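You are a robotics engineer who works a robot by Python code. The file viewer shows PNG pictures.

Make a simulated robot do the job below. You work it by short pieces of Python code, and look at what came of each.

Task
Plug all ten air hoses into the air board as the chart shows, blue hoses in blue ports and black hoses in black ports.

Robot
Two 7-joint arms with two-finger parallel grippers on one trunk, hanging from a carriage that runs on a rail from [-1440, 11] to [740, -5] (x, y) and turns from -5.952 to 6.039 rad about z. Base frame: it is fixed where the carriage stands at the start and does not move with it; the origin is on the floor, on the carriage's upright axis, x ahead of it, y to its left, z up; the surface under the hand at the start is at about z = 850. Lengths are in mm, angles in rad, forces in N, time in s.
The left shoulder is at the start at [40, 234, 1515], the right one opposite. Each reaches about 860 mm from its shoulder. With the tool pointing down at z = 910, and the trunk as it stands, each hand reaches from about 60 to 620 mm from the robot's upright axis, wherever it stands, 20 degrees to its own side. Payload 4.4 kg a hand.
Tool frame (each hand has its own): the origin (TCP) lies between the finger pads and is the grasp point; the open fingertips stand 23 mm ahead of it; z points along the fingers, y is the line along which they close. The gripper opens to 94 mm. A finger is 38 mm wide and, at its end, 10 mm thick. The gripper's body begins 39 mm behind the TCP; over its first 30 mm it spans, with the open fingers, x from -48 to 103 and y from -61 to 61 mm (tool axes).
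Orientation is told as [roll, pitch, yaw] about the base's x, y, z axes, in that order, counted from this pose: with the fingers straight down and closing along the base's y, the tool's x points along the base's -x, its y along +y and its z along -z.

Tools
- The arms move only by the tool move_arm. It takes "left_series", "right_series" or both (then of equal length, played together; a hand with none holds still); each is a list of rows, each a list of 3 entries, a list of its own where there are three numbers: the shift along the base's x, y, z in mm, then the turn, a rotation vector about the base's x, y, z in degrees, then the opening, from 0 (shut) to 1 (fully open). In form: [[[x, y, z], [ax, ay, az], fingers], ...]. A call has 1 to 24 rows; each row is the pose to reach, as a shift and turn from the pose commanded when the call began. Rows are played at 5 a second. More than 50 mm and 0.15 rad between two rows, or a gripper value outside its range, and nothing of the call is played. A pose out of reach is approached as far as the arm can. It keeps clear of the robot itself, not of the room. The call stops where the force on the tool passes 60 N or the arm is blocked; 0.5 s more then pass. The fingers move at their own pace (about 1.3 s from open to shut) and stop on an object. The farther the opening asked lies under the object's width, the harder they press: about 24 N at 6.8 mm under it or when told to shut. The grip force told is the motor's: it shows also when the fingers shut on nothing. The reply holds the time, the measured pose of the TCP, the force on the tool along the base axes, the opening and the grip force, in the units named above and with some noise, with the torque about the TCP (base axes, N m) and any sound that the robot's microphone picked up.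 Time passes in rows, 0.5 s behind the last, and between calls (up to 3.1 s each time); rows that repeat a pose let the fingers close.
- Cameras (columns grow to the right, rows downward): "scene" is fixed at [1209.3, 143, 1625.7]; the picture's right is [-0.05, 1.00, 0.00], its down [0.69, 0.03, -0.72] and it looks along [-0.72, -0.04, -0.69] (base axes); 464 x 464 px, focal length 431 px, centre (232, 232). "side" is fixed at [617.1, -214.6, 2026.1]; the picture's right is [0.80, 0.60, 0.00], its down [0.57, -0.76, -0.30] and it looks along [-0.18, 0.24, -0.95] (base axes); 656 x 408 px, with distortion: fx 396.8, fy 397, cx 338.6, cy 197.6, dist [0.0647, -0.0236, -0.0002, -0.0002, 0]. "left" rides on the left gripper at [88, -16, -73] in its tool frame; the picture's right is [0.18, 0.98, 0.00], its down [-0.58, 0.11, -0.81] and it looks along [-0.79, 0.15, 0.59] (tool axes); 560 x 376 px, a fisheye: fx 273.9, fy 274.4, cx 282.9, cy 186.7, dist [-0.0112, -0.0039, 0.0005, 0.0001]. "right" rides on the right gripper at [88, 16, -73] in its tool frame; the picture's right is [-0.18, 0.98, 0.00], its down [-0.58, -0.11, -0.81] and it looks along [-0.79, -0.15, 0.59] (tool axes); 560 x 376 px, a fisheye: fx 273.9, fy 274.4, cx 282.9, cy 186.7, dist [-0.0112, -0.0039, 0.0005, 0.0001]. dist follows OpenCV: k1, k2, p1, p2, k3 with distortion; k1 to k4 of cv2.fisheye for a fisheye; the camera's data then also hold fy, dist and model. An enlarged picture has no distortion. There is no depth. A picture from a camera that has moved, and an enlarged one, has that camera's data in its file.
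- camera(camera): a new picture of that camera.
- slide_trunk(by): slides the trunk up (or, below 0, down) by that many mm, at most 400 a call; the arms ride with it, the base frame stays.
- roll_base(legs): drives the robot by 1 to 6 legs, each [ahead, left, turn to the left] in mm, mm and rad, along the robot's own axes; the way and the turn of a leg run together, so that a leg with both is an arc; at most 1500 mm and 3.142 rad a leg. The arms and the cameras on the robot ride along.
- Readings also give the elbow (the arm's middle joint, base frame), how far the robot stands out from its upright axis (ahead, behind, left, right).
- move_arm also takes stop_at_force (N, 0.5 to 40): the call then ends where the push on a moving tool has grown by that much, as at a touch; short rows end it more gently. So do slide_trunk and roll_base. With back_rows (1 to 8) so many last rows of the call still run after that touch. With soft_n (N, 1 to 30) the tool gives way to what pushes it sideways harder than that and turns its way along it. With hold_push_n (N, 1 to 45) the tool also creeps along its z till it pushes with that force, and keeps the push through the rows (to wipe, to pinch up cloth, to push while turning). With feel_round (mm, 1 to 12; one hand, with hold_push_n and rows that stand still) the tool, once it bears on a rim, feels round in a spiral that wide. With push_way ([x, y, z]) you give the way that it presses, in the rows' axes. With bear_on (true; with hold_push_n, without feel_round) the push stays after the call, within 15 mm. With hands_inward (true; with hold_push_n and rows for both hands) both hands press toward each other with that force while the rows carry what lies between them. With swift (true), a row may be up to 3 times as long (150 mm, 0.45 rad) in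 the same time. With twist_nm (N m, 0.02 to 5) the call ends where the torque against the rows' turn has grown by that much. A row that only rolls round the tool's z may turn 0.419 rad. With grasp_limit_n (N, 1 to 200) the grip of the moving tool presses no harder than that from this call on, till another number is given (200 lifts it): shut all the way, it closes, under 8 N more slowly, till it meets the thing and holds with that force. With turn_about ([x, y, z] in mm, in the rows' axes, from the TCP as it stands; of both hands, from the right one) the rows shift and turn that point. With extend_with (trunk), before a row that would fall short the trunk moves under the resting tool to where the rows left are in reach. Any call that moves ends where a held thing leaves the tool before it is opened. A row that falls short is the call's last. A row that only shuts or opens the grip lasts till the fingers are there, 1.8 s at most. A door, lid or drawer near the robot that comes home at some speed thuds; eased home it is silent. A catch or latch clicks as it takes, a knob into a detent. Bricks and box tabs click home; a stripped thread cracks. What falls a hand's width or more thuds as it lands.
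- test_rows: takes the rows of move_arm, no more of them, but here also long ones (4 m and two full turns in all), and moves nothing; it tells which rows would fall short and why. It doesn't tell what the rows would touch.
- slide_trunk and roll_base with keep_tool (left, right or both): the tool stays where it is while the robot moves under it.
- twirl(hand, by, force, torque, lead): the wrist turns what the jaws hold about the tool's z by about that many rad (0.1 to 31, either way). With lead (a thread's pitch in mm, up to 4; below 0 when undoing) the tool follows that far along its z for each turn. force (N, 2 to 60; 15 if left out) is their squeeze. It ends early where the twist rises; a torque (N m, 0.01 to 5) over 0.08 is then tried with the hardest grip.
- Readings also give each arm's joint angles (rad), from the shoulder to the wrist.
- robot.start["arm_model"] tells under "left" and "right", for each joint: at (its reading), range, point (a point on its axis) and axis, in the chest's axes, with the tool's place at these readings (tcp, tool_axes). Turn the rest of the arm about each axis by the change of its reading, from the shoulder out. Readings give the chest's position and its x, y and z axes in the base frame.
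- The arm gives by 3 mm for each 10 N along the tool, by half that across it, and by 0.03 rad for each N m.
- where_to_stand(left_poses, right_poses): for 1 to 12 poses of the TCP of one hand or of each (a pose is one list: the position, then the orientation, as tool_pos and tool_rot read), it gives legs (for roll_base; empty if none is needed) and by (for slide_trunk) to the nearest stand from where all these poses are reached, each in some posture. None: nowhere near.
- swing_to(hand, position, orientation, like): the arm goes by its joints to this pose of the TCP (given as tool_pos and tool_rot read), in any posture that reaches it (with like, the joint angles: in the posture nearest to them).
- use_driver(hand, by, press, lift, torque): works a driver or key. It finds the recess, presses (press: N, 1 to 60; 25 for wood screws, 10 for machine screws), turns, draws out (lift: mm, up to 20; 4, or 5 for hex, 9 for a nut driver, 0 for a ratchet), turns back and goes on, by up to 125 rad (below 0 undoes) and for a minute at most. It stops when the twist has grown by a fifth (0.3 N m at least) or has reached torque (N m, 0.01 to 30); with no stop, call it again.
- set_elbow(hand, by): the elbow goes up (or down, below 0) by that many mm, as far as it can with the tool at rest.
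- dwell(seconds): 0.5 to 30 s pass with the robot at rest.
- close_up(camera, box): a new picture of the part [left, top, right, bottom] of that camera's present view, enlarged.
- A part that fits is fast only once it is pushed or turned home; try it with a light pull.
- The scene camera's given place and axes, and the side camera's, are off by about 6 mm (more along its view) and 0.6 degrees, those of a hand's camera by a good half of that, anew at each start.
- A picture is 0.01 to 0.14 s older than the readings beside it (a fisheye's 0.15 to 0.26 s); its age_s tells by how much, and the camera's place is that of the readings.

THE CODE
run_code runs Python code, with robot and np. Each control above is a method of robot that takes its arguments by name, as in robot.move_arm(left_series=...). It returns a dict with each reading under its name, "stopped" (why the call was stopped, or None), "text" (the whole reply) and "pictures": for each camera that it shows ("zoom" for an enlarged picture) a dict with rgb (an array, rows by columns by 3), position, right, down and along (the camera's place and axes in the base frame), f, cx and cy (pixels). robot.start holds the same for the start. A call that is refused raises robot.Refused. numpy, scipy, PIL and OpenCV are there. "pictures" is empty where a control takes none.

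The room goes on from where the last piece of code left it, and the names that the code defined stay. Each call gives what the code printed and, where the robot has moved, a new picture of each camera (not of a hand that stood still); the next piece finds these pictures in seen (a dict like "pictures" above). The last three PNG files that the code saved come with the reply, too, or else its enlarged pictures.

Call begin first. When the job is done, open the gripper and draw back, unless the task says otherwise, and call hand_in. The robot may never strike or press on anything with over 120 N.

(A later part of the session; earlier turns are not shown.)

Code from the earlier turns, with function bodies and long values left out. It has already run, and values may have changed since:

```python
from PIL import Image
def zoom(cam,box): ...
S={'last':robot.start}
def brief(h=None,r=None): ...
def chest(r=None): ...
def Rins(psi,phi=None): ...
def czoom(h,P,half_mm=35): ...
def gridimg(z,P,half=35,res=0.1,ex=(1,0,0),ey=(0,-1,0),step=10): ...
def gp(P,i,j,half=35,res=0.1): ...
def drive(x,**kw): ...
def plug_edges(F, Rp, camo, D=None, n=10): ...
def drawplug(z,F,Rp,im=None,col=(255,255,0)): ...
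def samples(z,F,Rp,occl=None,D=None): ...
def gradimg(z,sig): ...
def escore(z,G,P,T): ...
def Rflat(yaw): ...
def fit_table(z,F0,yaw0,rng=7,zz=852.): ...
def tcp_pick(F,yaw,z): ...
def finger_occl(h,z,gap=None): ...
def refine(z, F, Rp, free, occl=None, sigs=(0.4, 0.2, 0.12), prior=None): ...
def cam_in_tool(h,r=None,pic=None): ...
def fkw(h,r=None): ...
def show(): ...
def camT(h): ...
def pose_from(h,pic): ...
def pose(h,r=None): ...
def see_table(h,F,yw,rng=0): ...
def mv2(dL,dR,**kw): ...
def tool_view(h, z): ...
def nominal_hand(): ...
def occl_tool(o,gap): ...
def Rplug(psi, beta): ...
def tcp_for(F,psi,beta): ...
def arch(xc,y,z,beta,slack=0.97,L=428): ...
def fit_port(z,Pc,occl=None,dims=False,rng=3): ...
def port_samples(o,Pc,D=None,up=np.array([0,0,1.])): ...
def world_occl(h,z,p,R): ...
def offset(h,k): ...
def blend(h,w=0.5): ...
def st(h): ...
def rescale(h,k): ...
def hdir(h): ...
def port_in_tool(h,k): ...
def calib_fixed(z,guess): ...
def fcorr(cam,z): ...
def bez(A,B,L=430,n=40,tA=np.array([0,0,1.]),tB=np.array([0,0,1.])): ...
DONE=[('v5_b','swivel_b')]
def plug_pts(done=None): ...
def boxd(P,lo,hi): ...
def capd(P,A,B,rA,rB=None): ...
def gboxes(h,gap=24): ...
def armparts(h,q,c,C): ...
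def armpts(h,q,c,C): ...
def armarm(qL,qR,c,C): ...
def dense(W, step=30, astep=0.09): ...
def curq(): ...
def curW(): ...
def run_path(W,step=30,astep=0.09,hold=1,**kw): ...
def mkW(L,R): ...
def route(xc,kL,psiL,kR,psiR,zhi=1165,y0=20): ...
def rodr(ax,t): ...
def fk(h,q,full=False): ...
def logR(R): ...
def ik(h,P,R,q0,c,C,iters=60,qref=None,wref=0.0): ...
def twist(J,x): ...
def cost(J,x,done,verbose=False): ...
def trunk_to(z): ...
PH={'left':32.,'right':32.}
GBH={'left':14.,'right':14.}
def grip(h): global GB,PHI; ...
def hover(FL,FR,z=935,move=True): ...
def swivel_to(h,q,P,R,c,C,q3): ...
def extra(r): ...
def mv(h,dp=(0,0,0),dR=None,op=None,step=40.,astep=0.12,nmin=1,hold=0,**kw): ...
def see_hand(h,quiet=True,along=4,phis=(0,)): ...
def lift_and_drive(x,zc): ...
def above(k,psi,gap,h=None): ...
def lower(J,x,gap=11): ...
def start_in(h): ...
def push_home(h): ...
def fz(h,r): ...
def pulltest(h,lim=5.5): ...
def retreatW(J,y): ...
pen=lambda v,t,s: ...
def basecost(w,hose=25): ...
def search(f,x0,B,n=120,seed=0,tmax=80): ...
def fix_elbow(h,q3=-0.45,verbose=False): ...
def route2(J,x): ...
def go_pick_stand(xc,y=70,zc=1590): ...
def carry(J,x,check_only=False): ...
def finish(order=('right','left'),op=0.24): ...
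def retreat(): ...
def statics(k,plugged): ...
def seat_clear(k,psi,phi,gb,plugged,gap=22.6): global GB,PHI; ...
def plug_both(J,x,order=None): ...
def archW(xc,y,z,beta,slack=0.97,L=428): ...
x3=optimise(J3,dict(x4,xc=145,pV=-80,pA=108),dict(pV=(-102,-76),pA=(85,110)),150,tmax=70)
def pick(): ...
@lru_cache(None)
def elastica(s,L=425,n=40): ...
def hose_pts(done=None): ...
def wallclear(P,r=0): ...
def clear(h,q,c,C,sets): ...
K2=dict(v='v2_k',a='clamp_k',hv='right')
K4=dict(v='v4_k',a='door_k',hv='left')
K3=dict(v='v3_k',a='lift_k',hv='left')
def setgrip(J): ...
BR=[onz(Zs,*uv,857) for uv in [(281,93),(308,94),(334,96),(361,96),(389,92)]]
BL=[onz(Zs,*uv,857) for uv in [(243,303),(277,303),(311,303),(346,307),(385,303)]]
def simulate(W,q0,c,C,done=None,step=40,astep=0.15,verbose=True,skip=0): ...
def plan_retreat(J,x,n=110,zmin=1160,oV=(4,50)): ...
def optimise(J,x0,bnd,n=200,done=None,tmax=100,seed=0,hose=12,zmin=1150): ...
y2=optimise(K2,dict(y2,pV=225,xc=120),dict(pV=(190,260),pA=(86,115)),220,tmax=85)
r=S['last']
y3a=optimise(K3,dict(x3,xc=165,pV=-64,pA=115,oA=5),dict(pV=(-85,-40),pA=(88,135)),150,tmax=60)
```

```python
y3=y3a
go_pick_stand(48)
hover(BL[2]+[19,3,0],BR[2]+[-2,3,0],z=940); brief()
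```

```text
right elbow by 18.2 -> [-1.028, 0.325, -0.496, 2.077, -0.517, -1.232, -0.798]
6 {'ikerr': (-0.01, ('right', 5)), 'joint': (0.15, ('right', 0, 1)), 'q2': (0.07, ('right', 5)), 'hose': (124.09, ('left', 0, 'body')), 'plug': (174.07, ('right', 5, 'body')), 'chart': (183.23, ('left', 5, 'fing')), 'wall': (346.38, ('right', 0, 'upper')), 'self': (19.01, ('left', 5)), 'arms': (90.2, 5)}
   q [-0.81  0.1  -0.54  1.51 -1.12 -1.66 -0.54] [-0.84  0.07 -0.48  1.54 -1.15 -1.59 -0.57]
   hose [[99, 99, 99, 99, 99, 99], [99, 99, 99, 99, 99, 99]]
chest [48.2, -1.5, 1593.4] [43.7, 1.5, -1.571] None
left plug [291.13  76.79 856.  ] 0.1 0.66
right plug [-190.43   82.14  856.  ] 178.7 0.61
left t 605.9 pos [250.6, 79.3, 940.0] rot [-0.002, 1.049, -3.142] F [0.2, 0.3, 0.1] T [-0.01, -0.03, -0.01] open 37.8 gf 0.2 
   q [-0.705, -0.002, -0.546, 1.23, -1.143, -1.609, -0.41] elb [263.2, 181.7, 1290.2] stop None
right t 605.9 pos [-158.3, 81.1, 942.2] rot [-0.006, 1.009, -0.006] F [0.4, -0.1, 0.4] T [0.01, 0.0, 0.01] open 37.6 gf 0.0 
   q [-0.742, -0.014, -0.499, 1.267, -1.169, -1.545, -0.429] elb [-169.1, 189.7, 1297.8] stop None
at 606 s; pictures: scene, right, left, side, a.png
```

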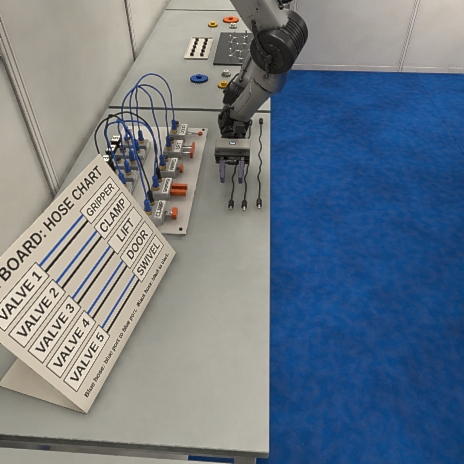

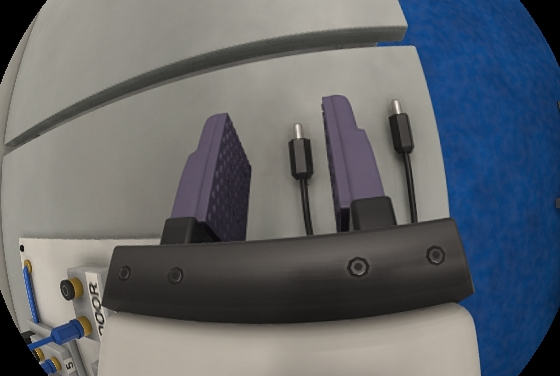

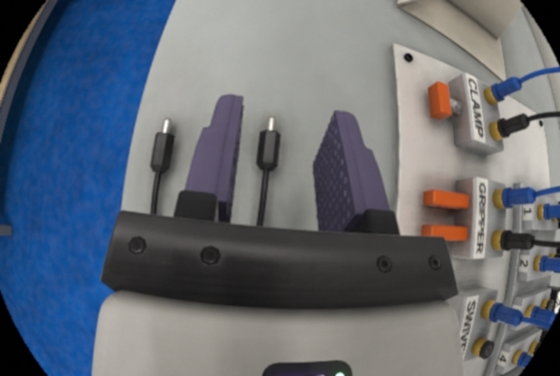

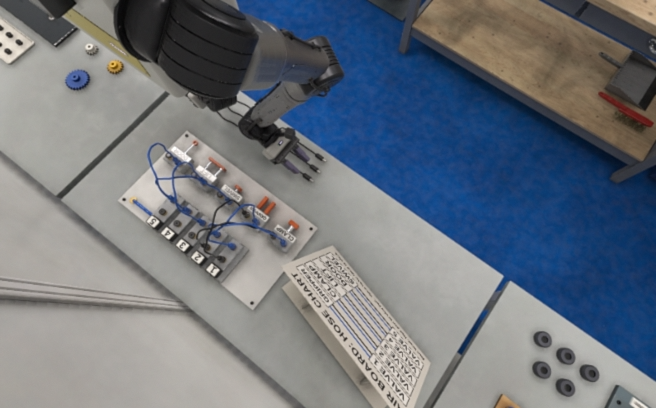

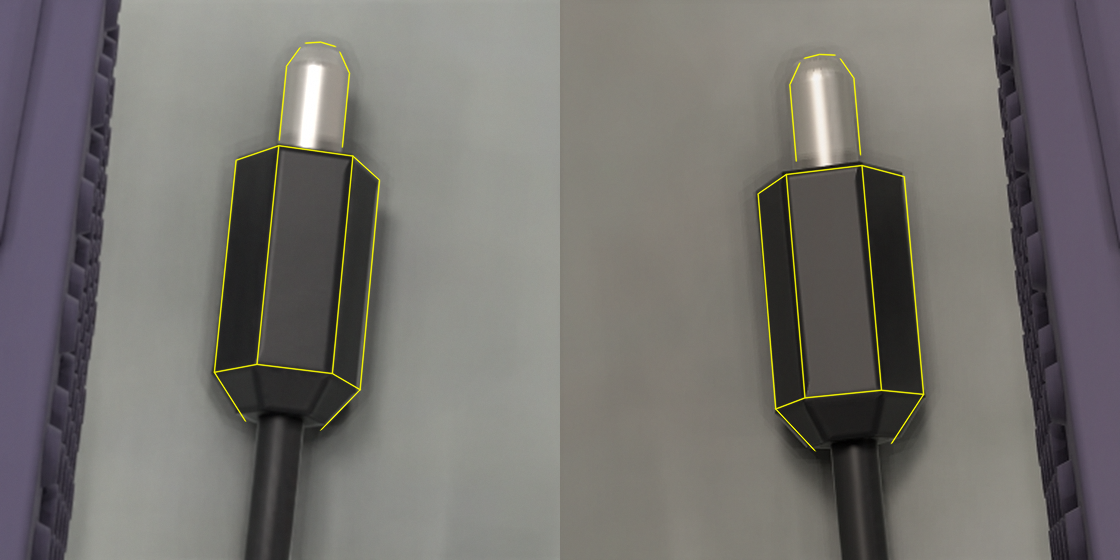

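```python
def carry(J,x,guard=False):
    trunk_to(x['zc']); c,C=chest(); W=route2(J,dict(x,xc=c[0])); W=[curW()]+W[1:]
    w,q=simulate(W,curq(),c,C)
    ok=w['ikerr'][0]>-1.5 and w['chart'][0]>20 and w['wall'][0]>8 and w['self'][0]>-5 and w['arms'][0]>15 and w['plug'][0]>0 and w['q2'][0]>-0.18
    if not ok: print('not run',ok); return False
    S['W']=W
    if guard: ok=run_path(W[:4],step=22,astep=0.07) and run_path(W[3:-1],step=15,astep=0.06,stop_at_force=7)
    else: ok=run_path(W[:-1],step=22,astep=0.07)
    brief(); print(S['last']['stands out']); return ok
pick()
r=S['last']; assert 13<r['left_opening']<16.5 and 13<r['right_opening']<16.5
lift_and_drive(y3['xc'],y3['zc'])
if carry(K3,y3,True):
    Image.fromarray(zoom('scene',[20,40,220,230])['rgb']).save('b.png')
```

```text
left plug [289.72  78.13 856.  ] -0.2 0.65
right plug [-189.51   81.83  856.  ] 179.6 0.62
left plug [290.25  79.59 856.  ] 0.3 0.65
right plug [-190.53   80.81  856.  ] 179.5 0.64
  stop: stopped in row 6 (left hand): the force on the tool changed 
left plug [289.8  77.8 856. ] 0.2 0.68
   err [ 0.06 -0.82]
z 877.7 F h -0.1 lat -0.0 z 0.2 T [0.02, 0.01, 0.01] open 24.5
  stop: stopped in row 7 (right hand): the force on the tool changed
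right plug [-190.12   81.43  856.  ] 179.6 0.64
   err [ 0.04 -0.48]
z 877.8 F h -0.8 lat -0.5 z 0.5 T [0.05, 0.0, 0.01] open 24.5
14.7 14.8
left along 31.1 u -22.8 lat 1.00 phi 29.9 roll -1.7 score 0.65
right along 23.2 u -20.4 lat -0.24 phi 31.8 roll 1.8 score 0.64
14.7 14.8
{'left': array([-1.  ,  0.34, -0.52,  2.07, -0.5 , -1.25, -0.78]), 'right': array([-1.02,  0.33, -0.46,  2.06, -0.46, -1.19, -0.83])} 14.7 14.8
chest [163.1, -0.0, 1593.3] [165.2, 1.6, -1.572] None
25 {'ikerr': (-0.21, ('left', 24)), 'joint': (0.08, ('right', 17, 1)), 'q2': (-0.08, ('right', 17)), 'hose': (-0.99, ('left', 24, 'body')), 'plug': (11.02, ('right', 24, 'fing')), 'chart': (65.1, ('left', 9, 'cam')), 'wall': (16.97, ('left', 17, 'cam')), 'self': (61.43, ('left', 10)), 'arms': (157.13, 24)}
   q [ 0.37 -0.08 -1.05  0.66  0.85 -1.22 -2.24] [-0.68 -0.01 -0.13  1.44  0.24 -0.23 -0.5 ]
   hose [[99, 99, 99, 99, 99, 99, 91, 77, 63, 51, 42, 39, 38, 38, 42, 51, 75, 95, 68, 47, 33, 28, 10, 2, 0], [99, 99, 99, 99, 90, 76, 71, 67, 63, 59, 55, 50, 45, 41, 39, 38, 38, 37, 18, 17, 10, 7, 3, 5, 6]]
left t 644.4 pos [144.5, -291.7, 995.4] rot [0.002, -0.523, 1.908] F [0.4, -0.3, 0.1] T [0.01, 0.02, -0.01] open 14.7 gf 24.8 
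   q [0.389, 0.091, -1.182, 1.079, 0.946, -1.36, -1.984] elb [407.1, -194.6, 1285.4] stop None
right t 644.4 pos [7.8, -112.5, 988.9] rot [-0.004, -0.559, -1.219] F [0.0, 0.0, -0.9] T [0.01, 0.01, 0.01] open 14.8 gf 24.0 
   q [-0.808, -0.03, -0.105, 1.726, 0.185, -0.394, -0.475] elb [-57.3, 206.5, 1345.4] stop None
[433.0, 281.0, 322.0, 293.0]
at 644 s; pictures: scene, right, left, side, a.png, b.png
```

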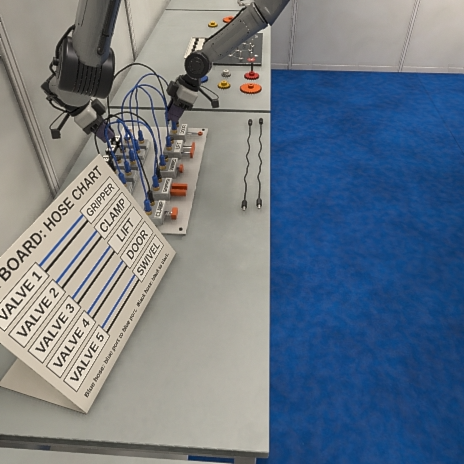

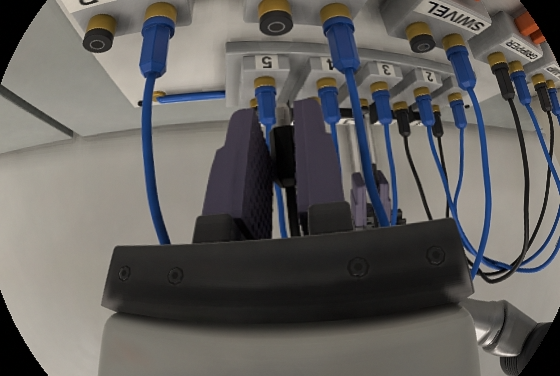

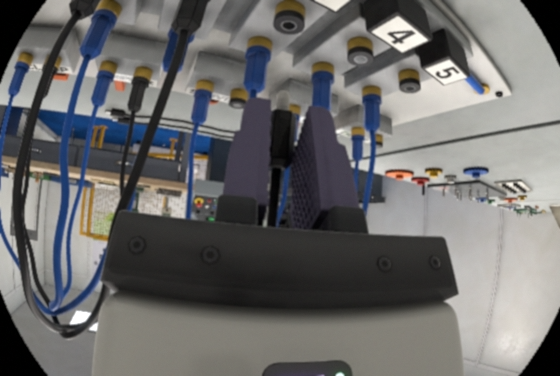

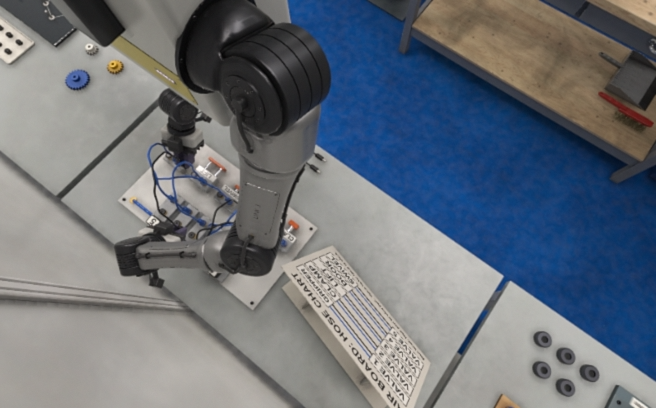

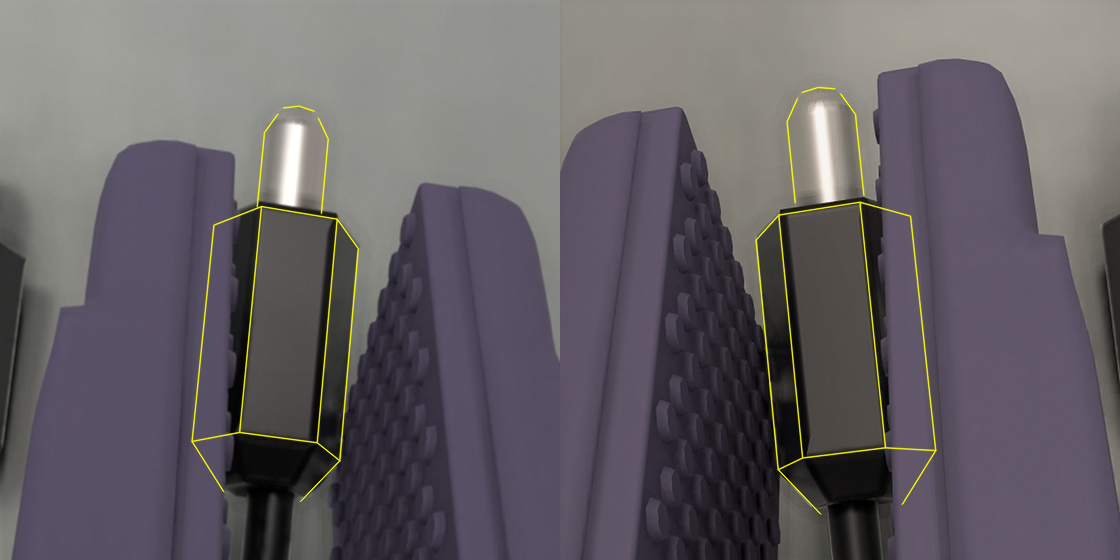

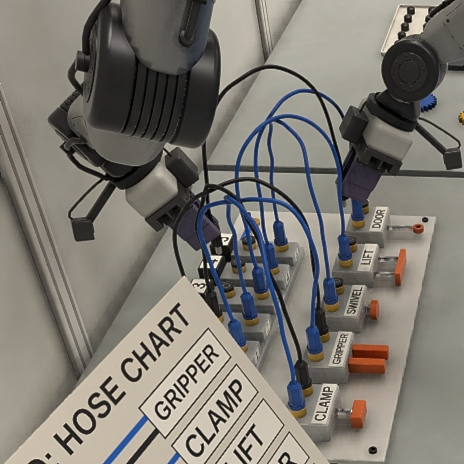

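```python
if plug_both(K3,y3): print(plan_retreat(K3,y3,oV=(0,6)))
```

```text
left along 31.0 u -21.7 lat 0.84 phi 29.7 roll -1.5 score 0.75
right along 22.1 u -17.4 lat 0.20 phi 31.9 roll 0.6 score 0.69
left v3_k port seen [ 1.57 -0.11  0.67] 0.81 tip->port h 0.33 lat 2.54 z -11.81 lean [0.32 0.15]
left v3_k port seen [ 1.44 -0.13  0.19] 0.8 tip->port h 0.15 lat 0.64 z -3.23 lean [0.3  0.02]
left v3_k port seen [ 1.06 -1.02 -1.78] 0.8 tip->port h 0.12 lat -0.65 z -1.84 lean [0.34 0.15]
left v3_k port seen [ 1.    0.05 -0.4 ] 0.8 tip->port h 0.68 lat 0.58 z -2.84 lean [0.35 0.11]
  stop: stopped in row 11 (left hand): the force on the tool changed
z 943.1 F h 0.2 lat -1.5 z -3.3 T [-0.11, 0.02, 0.04] open 14.7
left v3_k port seen [ 0.32 -0.12 -0.84] 0.81 tip->port h -0.48 lat -0.17 z 5.45 lean [ 0.35 -0.05]
right lift_k port seen [ 2.17  1.57 -0.2 ] 0.78 tip->port h -0.77 lat -2.81 z -10.90 lean [-0.1 -0.1]
right lift_k port seen [ 1.6   1.37 -0.84] 0.79 tip->port h 0.45 lat 0.56 z -4.16 lean [-0.11 -0.11]
right lift_k port seen [ 2.19  1.58 -0.29] 0.78 tip->port h -0.69 lat -0.66 z -3.74 lean [-0.16 -0.09]
right lift_k port seen [1.94 0.95 0.08] 0.78 tip->port h 0.99 lat 0.95 z -3.80 lean [-0.18 -0.11]
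  stop: stopped in row 12 (right hand): the force on the tool change
z 935.5 F h -0.7 lat -0.5 z -1.5 T [0.06, 0.01, 0.03] open 14.8
right lift_k port seen [ 1.33  1.17 -1.03] 0.75 tip->port h 0.02 lat -0.08 z 5.73 lean [-0.07 -0.33]
depths [np.float64(5.44561738867867), np.float64(5.726581915618681)]
  >> heard: snap
  stop: stopped in row 15 (left hand): the force on the tool changed
z 935.3 F h 0.1 lat 0.3 z 1.0 T [0.04, 0.02, 0.01] open 14.7
left v3_k snap True
left pull -7.83 rise 0.4 cmd 3.2
   repress 12.01 rest [0.7, -1.0, 2.1]
  >> heard: snap
  stop: stopped in row 16 (right hand): the force on the tool change
z 927.0 F h -1.0 lat -2.1 z 0.7 T [0.05, -0.03, 0.04] open 14.8
right lift_k snap True
right pull -6.65 rise 0.9 cmd 2
   repress 13.0 rest [2.7, -0.4, -0.4]
left t 673.5 pos [145.8, -291.5, 935.0] rot [-0.003, -0.522, 1.896] F [0.7, -0.2, 0.5] T [0.0, 0.01, 0.02] open 22.6 gf 0.1 
   q [0.407, -0.054, -1.171, 0.679, 0.96, -1.201, -2.203] elb [350.8, -198.6, 1288.7] stop None
right t 673.5 pos [7.0, -110.2, 927.6] rot [0.002, -0.561, -1.218] F [0.3, 0.6, 0.3] T [0.04, 0.0, 0.03] open 22.7 gf 0.1 
   q [-0.686, 0.007, -0.143, 1.454, 0.223, -0.232, -0.463] elb [-69.0, 173.8, 1318.3] stop None
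ok True
{'oV': 0.0, 'oA': 45, 'zV': 1160.0, 'zA': 1066.4, 'half': 144.0, 'y1': -4.5, 'mx': -5.7, 'mid': 0.6, 'beta': 87.2} cost 3.55
23 {'ikerr': (-0.47, ('right', 4)), 'joint': (0.07, ('left', 16, 4)), 'q2': (0.0, ('right', 7)), 'chart': (87.89, ('left', 13, 'cam')), 'wall': (17.38, ('left', 2, 'cam')), 'self': (46.99, ('left', 22)), 'arms': (173.09, 0), 'hose': (-1.12, ('left', 2, 'fing')), 'plug': (65.29, ('left', 2, 'fing'))}
   q [-0.84  0.57 -0.78  2.07 -0.42 -1.33 -0.5 ] [-1.01  0.38 -0.52  2.06 -0.47 -1.21 -0.76]
   hose [[-1, -2, -1, 5, 20, 41, 67, 96, 82, 62, 51, 48, 50, 50, 61, 84, 99, 99, 99, 99, 99, 99, 99], [7, 22, 39, 40, 39, 39, 39, 42, 48, 55, 63, 71, 79, 85, 88, 92, 92, 91, 99, 99, 99, 99, 99]]
True
at 673 s; pictures: scene, right, left, side, b.png, a.png
```

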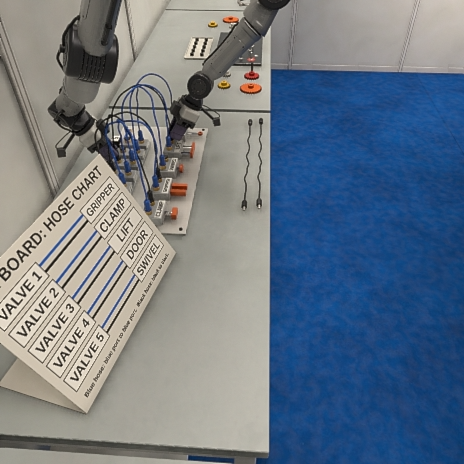

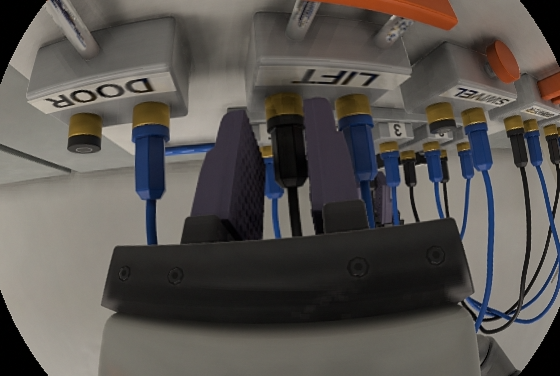

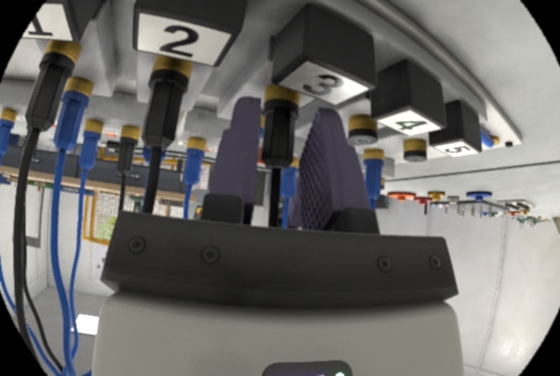

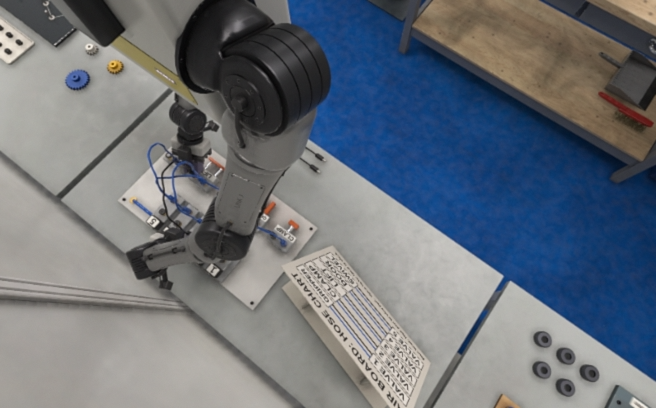

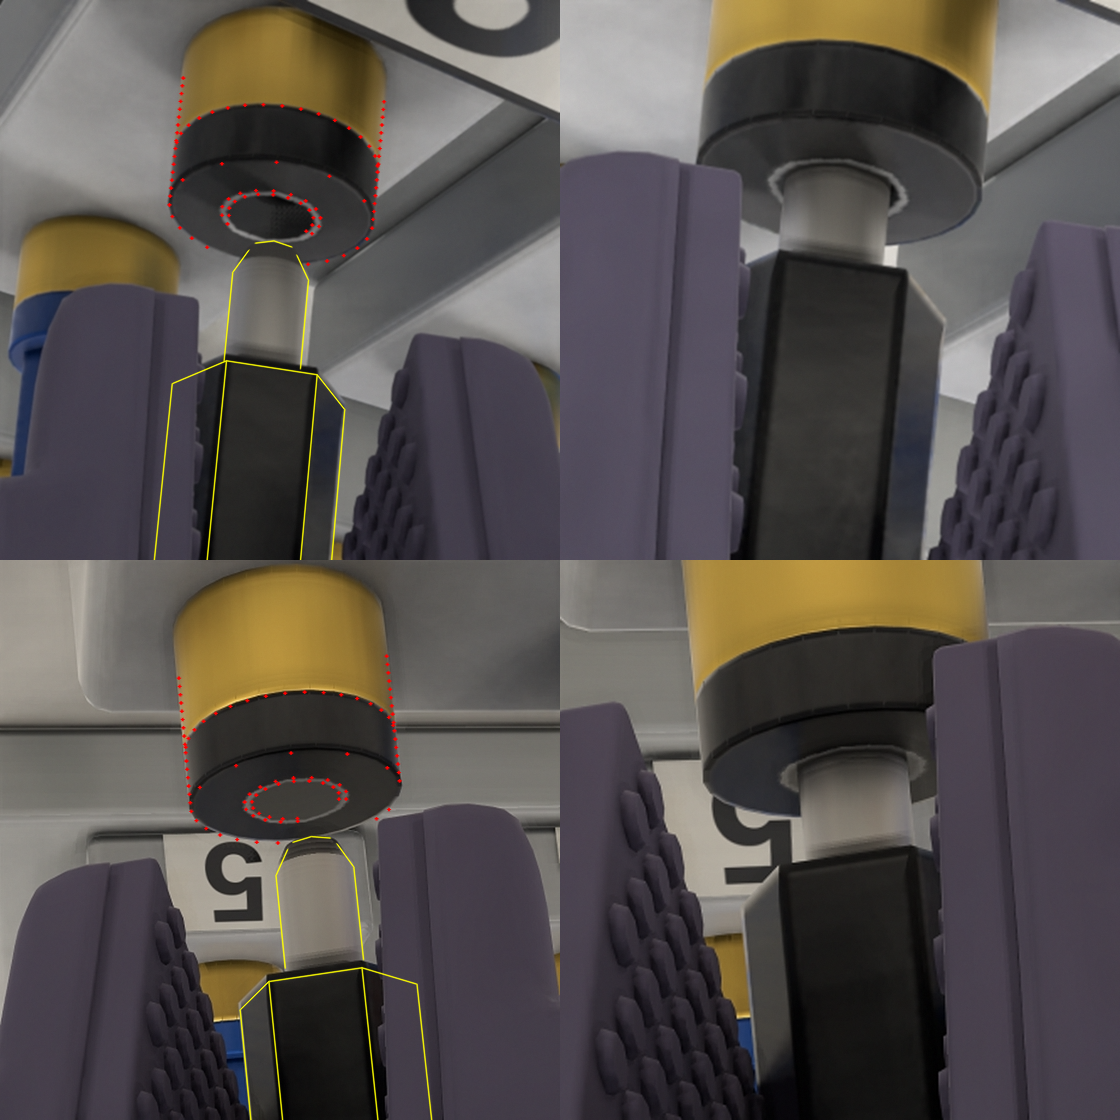

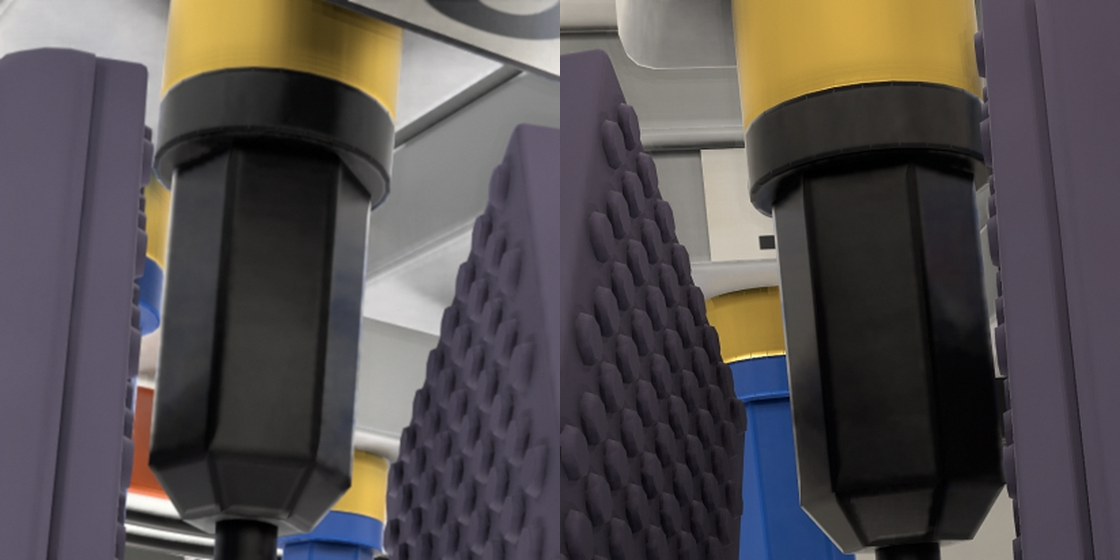

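```python
retreat()
print(DONE)
```

```text
left t 682.9 pos [374.5, 48.6, 1071.0] rot [-0.002, 0.224, -3.142] F [-0.2, 0.8, -0.3] T [-0.03, 0.05, 0.01] open 22.6 gf 0.0 
   q [-0.838, 0.578, -0.777, 2.072, -0.408, -1.332, -0.506] elb [585.2, 188.7, 1391.9] stop None
right t 682.9 pos [-47.5, 51.1, 1072.0] rot [-0.006, 0.231, -0.001] F [-0.8, 0.1, 0.8] T [-0.03, -0.03, -0.02] open 22.7 gf 0.0 
   q [-1.018, 0.379, -0.513, 2.068, -0.48, -1.203, -0.756] elb [-194.6, 244.4, 1419.8] stop None
[('v5_b', 'swivel_b'), ('v1_b', 'gripper_b'), ('v2_b', 'clamp_b'), ('v4_b', 'door_b'), ('v3_b', 'lift_b'), ('v1_k', 'gripper_k'), ('v2_k', 'clamp_k'), ('v3_k', 'lift_k')]
at 683 s; pictures: scene, right, left, side, a.png, b.png
```

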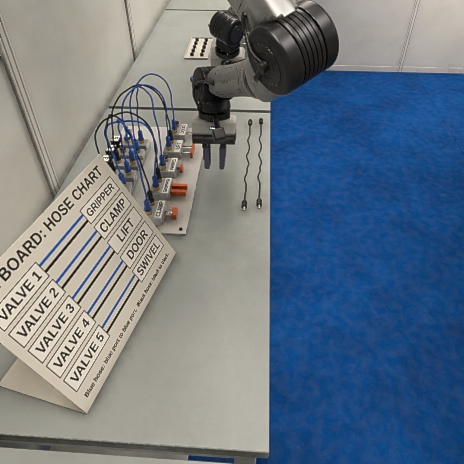

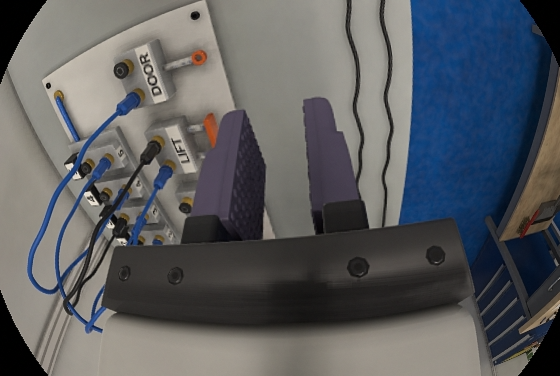

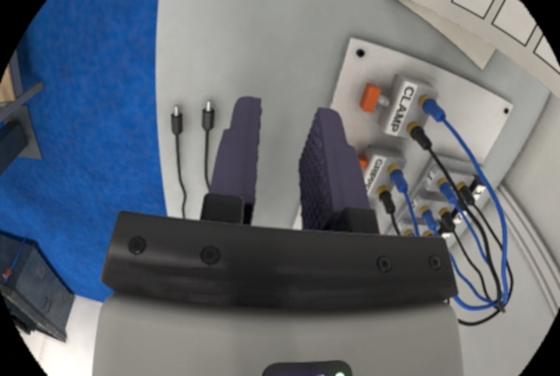

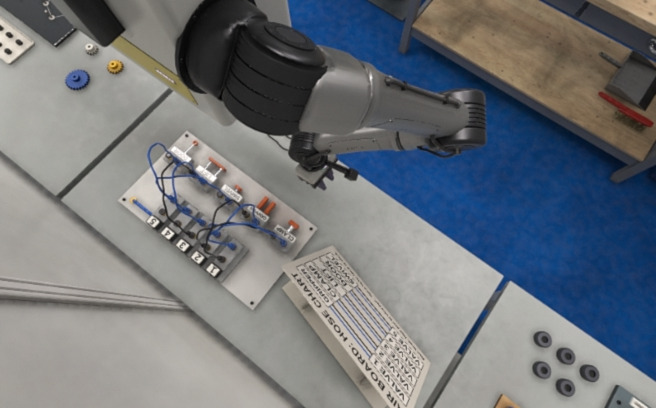

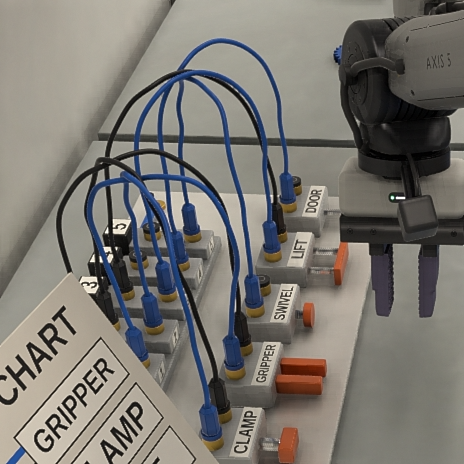

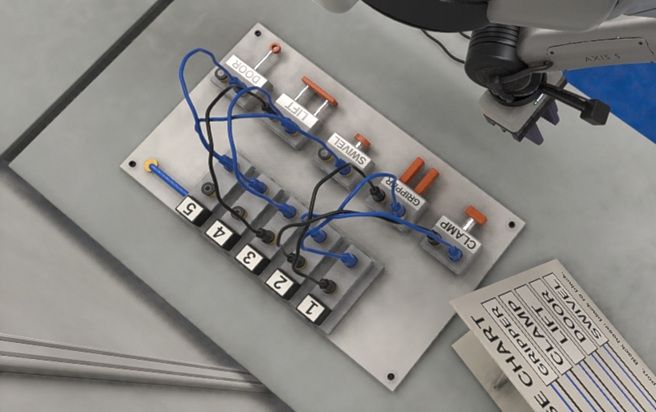

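```python
import inspect,time
setgrip(K4); GBH[K4['hv']]=20.; print(GBH)
t0=time.time()
y4=optimise(K4,dict(y3,xc=95,pV=-68,pA=115),dict(pV=(-85,-45),pA=(88,135)),200,tmax=80)
print(y4,time.time()-t0)
```

```text
{'left': 20.0, 'right': 14.0}
{'xc': -71.1, 'zc': 1628.6, 'half': 139.1, 'y1': -52.5, 'zV': 1150.0, 'zA': 1108.1, 'pV': -85.0, 'pA': 135.0, 'mid': 0.9, 'midA': 0.9, 'mx': 2.0, 'my': 28.9, 'oA': 3.0} cost 3.87
twist -50
23 {'ikerr': (-0.05, ('left', 6)), 'joint': (0.09, ('left', 5, 4)), 'q2': (-0.08, ('right', 15)), 'hose': (10.29, ('left', 22, 'body')), 'plug': (19.05, ('right', 22, 'fing')), 'chart': (155.22, ('left', 14, 'elbow')), 'wall': (14.11, ('left', 15, 'cam')), 'self': (63.17, ('left', 0)), 'arms': (188.02, 22)}
   q [ 0.32  0.26 -1.03  0.93  0.87 -1.35 -2.53] [-0.57 -0.04 -0.37  1.35  0.16 -0.34 -0.69]
   hose [[99, 99, 99, 99, 99, 94, 78, 64, 55, 49, 46, 43, 42, 52, 68, 87, 55, 28, 19, 25, 19, 12, 10], [99, 99, 99, 99, 99, 99, 99, 99, 99, 99, 99, 99, 99, 99, 91, 66, 48, 34, 24, 19, 17, 18, 27]]
{'xc': -71.10027971347138, 'zc': 1628.6083882644382, 'half': 139.09507661910155, 'y1': -52.544384347456074, 'zV': 1150.0, 'zA': 1108.1132524491582, 'pV': -85.0, 'pA': 135.0, 'mid': 0.9, 'midA': 0.8548252483509363, 'mx': 2.0087262270157407, 'my': 28.88851915488702, 'oA': 2.9715358152906877} 76.40516591072083
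at 683 s; pictures: none, as the robot has not moved
```

```python
y4a=dict(y4)
t0=time.time()
y4b=optimise(K4,dict(y4a,xc=-20,pV=-76,pA=120),dict(pV=(-82,-55),pA=(100,128)),200,tmax=80,seed=3)
print(y4b,time.time()-t0)
```

```text
{'xc': -37.1, 'zc': 1630.0, 'half': 125.6, 'y1': -54.6, 'zV': 1150.0, 'zA': 1104.8, 'pV': -82.0, 'pA': 128.0, 'mid': 0.9, 'midA': 0.6, 'mx': -0.2, 'my': 38.7, 'oA': 6.1} cost 4.12
twist -54
23 {'ikerr': (-0.05, ('left', 22)), 'joint': (0.1, ('left', 15, 6)), 'q2': (-0.08, ('right', 15)), 'hose': (7.31, ('left', 22, 'body')), 'plug': (16.1, ('right', 22, 'fing')), 'chart': (141.4, ('left', 14, 'elbow')), 'wall': (15.08, ('left', 15, 'cam')), 'self': (63.09, ('left', 0)), 'arms': (185.73, 22)}
   q [ 0.32  0.19 -1.02  0.89  0.86 -1.33 -2.47] [-0.6  -0.03 -0.3   1.37  0.18 -0.3  -0.64]
   hose [[99, 99, 99, 99, 99, 97, 82, 67, 55, 47, 44, 42, 43, 52, 68, 86, 54, 27, 19, 24, 17, 9, 7], [99, 99, 99, 99, 99, 99, 99, 99, 99, 99, 99, 99, 99, 99, 87, 64, 46, 32, 22, 17, 14, 15, 24]]
{'xc': -37.108112881015884, 'zc': 1630.0, 'half': 125.58236134268618, 'y1': -54.56754868999915, 'zV': 1150.0, 'zA': 1104.8038952830645, 'pV': -82.0, 'pA': 128.0, 'mid': 0.9, 'midA': 0.6478667874573397, 'mx': -0.23349414078503283, 'my': 38.72723133811693, 'oA': 6.106093228862113} 81.50426268577576
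at 683 s; pictures: none, as the robot has not moved
```

```python
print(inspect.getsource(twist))
print(twist(K3,y3),twist(K2,y2),twist(K4,y4a),twist(K4,y4b))
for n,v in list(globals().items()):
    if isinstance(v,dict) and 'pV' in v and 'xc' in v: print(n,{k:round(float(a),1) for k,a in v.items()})
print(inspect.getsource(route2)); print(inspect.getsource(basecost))
```

```text
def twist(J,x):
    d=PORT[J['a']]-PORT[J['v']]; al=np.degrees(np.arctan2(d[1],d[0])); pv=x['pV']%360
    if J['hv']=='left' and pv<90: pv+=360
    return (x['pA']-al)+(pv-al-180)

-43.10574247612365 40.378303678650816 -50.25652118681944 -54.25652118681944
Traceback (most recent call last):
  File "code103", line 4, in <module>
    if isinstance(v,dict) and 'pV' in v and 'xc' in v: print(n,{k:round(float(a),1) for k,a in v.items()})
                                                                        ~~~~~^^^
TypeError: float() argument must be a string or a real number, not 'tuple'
at 683 s; pictures: none, as the robot has not moved
```

```python
y4=dict(y4a)
print(GBH,PH)
go_pick_stand(48); hover(BL[3]+[17,2,0],BR[3]+[-3,3,0],z=940); print(S['pick']); brief()
```

```text
{'left': 20.0, 'right': 14.0} {'left': 30.0, 'right': 32.0}
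left elbow by 28.1 -> [-1.026, 0.342, -0.473, 2.07, -0.463, -1.192, -0.82]
6 {'ikerr': (-0.02, ('left', 0)), 'joint': (0.14, ('left', 0, 1)), 'q2': (0.05, ('left', 5)), 'hose': (138.1, ('left', 4, 'body')), 'plug': (173.57, ('left', 5, 'body')), 'chart': (156.11, ('left', 5, 'fing')), 'wall': (344.98, ('right', 0, 'upper')), 'self': (23.92, ('right', 5)), 'arms': (90.15, 5)}
   q [-0.84  0.05 -0.47  1.51 -1.19 -1.6  -0.56] [-0.84  0.09 -0.51  1.53 -1.13 -1.61 -0.55]
   hose [[99, 99, 99, 99, 99, 99], [99, 99, 99, 99, 99, 99]]
chest [51.3, 0.0, 1588.9] [47.1, -2.0, -1.565] None
left plug [291.46 116.01 856.  ] -0.2 0.66
right plug [-189.84  118.82  856.  ] 178.3 0.61
{'left': (array([291.46, 116.01, 856.  ]), np.float64(-0.0028056385698349427)), 'right': (array([-189.84,  118.82,  856.  ]), np.float64(3.1112033478626904))}
left t 689.9 pos [250.5, 117.6, 943.8] rot [0.01, 1.049, -3.136] F [-0.5, 0.5, 0.2] T [-0.01, 0.02, 0.03] open 37.6 gf 0.0 
   q [-0.78, -0.035, -0.506, 1.211, -1.223, -1.567, -0.351] elb [256.3, 205.1, 1303.3] stop None
right t 689.9 pos [-159.8, 120.1, 938.7] rot [-0.003, 1.013, -0.001] F [0.3, -1.3, -0.6] T [-0.01, -0.01, -0.01] open 37.6 gf 0.2 
   q [-0.782, 0.012, -0.536, 1.237, -1.159, -1.546, -0.347] elb [-173.0, 203.3, 1301.8] stop None
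at 690 s; pictures: scene, right, left, side, a.png
```

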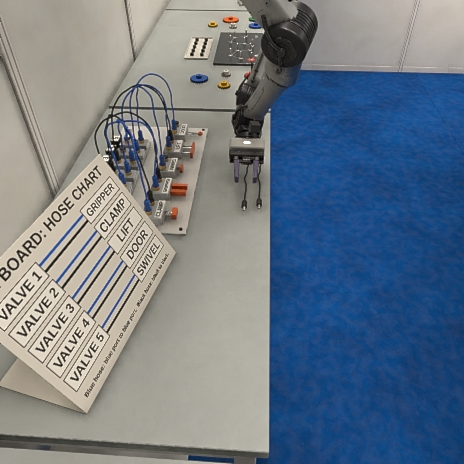

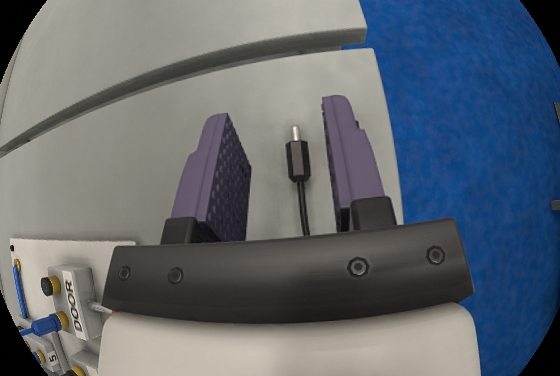

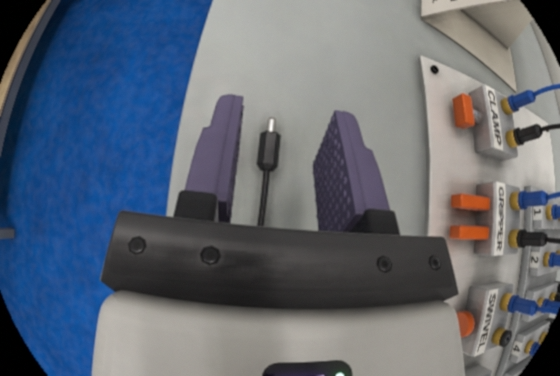

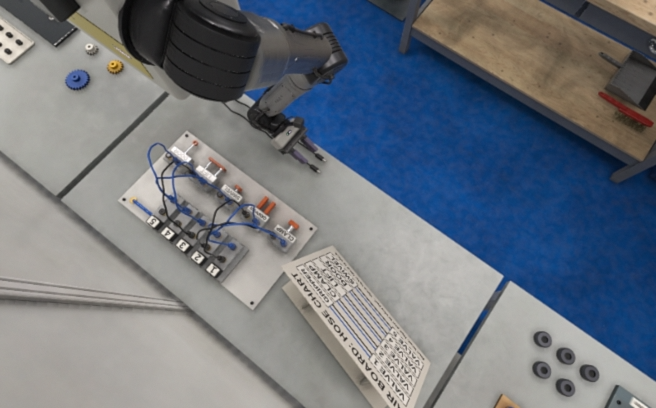

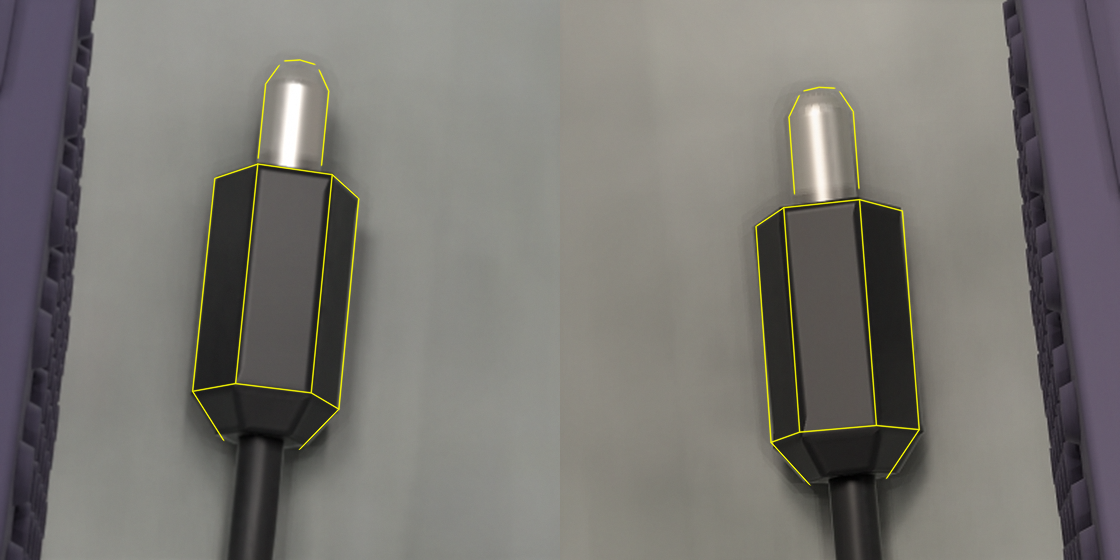

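```python
pick(); brief()
```

```text
left plug [291.26 116.61 856.  ] -0.8 0.65
right plug [-190.26  118.98  856.  ] 179.4 0.63
left plug [293.27 115.59 856.  ] 0.1 0.66
right plug [-189.09  118.58  856.  ] 179.5 0.62
  stop: stopped in row 6 (left hand): the force on the tool changed 
left plug [291.05 115.74 856.  ] 0.2 0.66
   err [-1.18  0.14]
  stop: stopped in row 8 (left hand): the force on the tool changed 
left plug [291.27 114.96 856.  ] 0.0 0.67
   err [-0.49 -0.14]
z 878.0 F h 0.4 lat -0.0 z -0.9 T [0.03, -0.01, 0.05] open 24.6
  stop: stopped in row 7 (right hand): the force on the tool changed
right plug [-190.21  117.87  856.  ] 179.4 0.63
   err [-0.28 -0.77]
z 878.1 F h 0.4 lat -0.3 z 0.8 T [-0.01, 0.05, -0.01] open 24.5
14.7 14.7
left along 30.3 u -22.6 lat 1.11 phi 29.2 roll -1.0 score 0.71
right along 23.5 u -21.3 lat -0.22 phi 32.6 roll -2.3 score 0.66
14.7 14.7
left t 703.2 pos [259.4, 115.0, 902.2] rot [-0.007, 1.05, -3.14] F [-0.6, -0.3, -1.3] T [0.0, 0.01, -0.02] open 14.7 gf 24.3 
   q [-0.667, -0.059, -0.483, 0.988, -1.196, -1.504, -0.26] elb [252.1, 168.2, 1277.8] stop None
right t 703.2 pos [-165.1, 118.7, 903.3] rot [-0.009, 1.016, -0.019] F [-1.1, 0.4, 0.3] T [-0.05, -0.04, 0.01] open 14.7 gf 23.6 
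   q [-0.684, -0.019, -0.518, 1.031, -1.141, -1.487, -0.253] elb [-161.9, 173.5, 1279.3] stop None
at 703 s; pictures: scene, right, left, side, a.png
```

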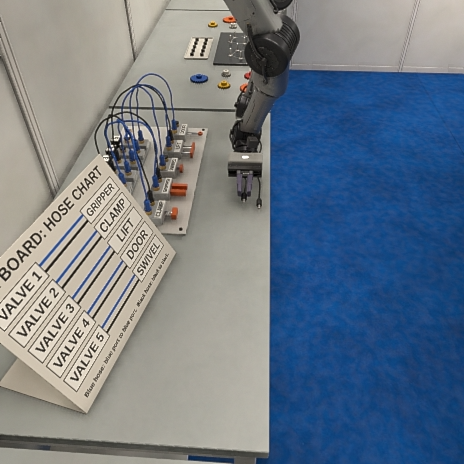

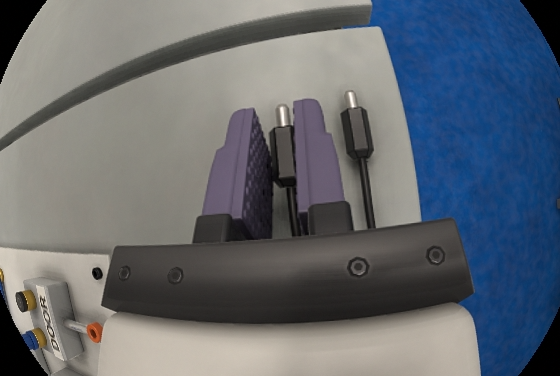

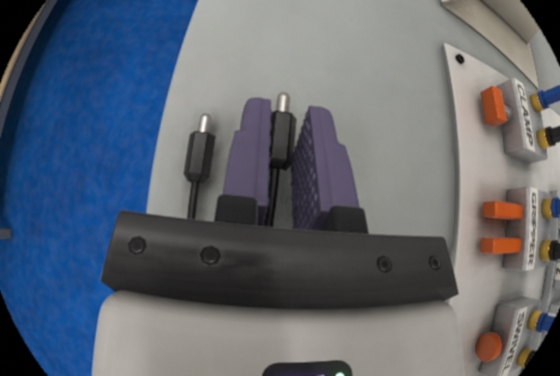

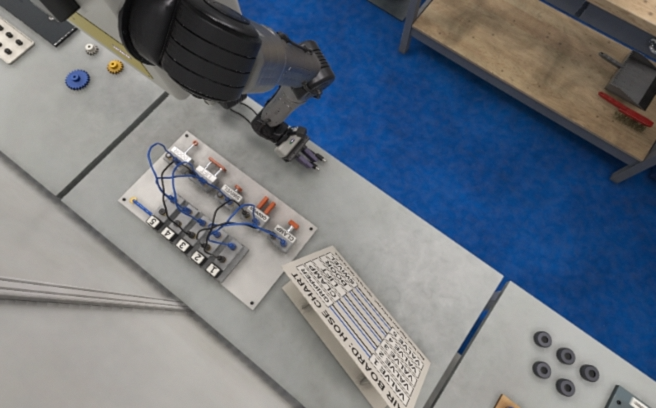

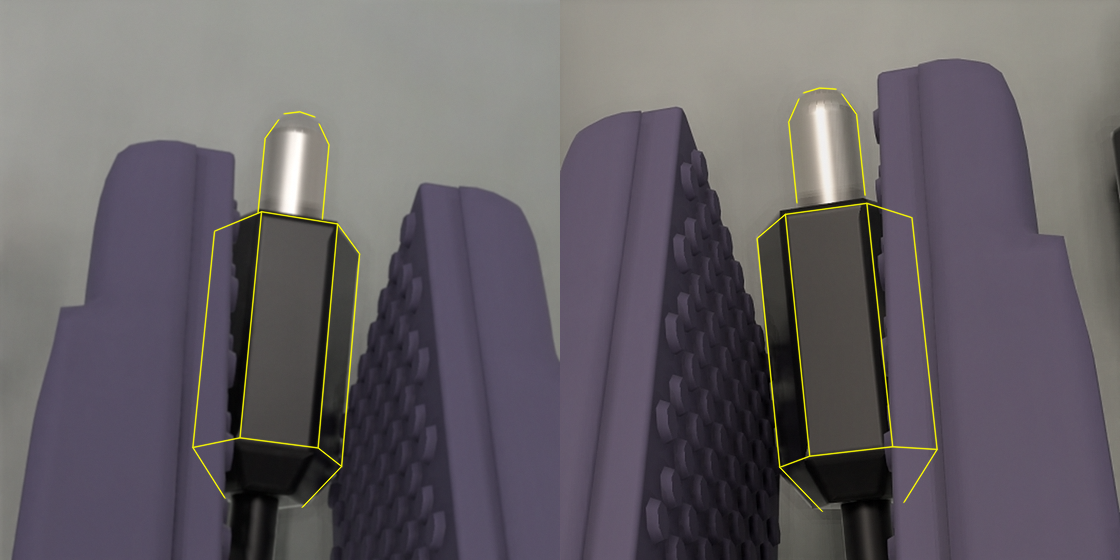

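```python
lift_and_drive(y4['xc'],y4['zc']); ok=carry(K4,y4,guard=True); print(ok)
Image.fromarray(zoom('scene',[80,20,280,220])['rgb']).save('b.png')
```

```text
{'left': array([-1.03,  0.3 , -0.48,  2.1 , -0.52, -1.24, -0.84]), 'right': array([-1.01,  0.36, -0.5 ,  2.08, -0.46, -1.22, -0.8 ])} 14.7 14.7
chest [-73.1, 0.7, 1588.7] [-71.4, 1.0, -1.576] None
25 {'ikerr': (-0.04, ('left', 24)), 'joint': (0.09, ('left', 5, 4)), 'q2': (-0.07, ('right', 17)), 'hose': (10.29, ('left', 24, 'body')), 'plug': (19.05, ('right', 24, 'fing')), 'chart': (156.13, ('left', 16, 'elbow')), 'wall': (14.11, ('left', 17, 'cam')), 'self': (63.08, ('left', 0)), 'arms': (188.02, 24)}
   q [ 0.32  0.25 -1.02  0.92  0.86 -1.35 -2.53] [-0.56 -0.03 -0.38  1.35  0.14 -0.34 -0.65]
   hose [[99, 99, 99, 99, 99, 94, 81, 70, 61, 54, 49, 47, 44, 43, 42, 52, 68, 87, 55, 28, 19, 25, 19, 12, 10], [99, 99, 99, 99, 99, 99, 99, 99, 99, 99, 99, 99, 99, 99, 99, 99, 91, 66, 48, 34, 24, 19, 17, 18, 27]]
left t 730.3 pos [81.2, -290.1, 992.0] rot [-0.003, -0.523, 1.663] F [0.6, -0.3, 0.0] T [0.0, -0.04, -0.01] open 14.7 gf 23.9 
   q [0.384, 0.429, -1.194, 1.271, 1.014, -1.424, -2.306] elb [290.0, -179.4, 1307.0] stop None
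right t 730.3 pos [-105.7, -116.0, 987.7] rot [0.001, -0.555, -0.786] F [-0.7, 0.4, -0.1] T [0.03, 0.01, -0.01] open 14.7 gf 24.0 
   q [-0.693, -0.037, -0.365, 1.648, 0.08, -0.52, -0.644] elb [-281.7, 177.3, 1323.4] stop None
[439.0, 256.0, 446.0, 294.0]
True
at 730 s; pictures: scene, right, left, side, b.png
```

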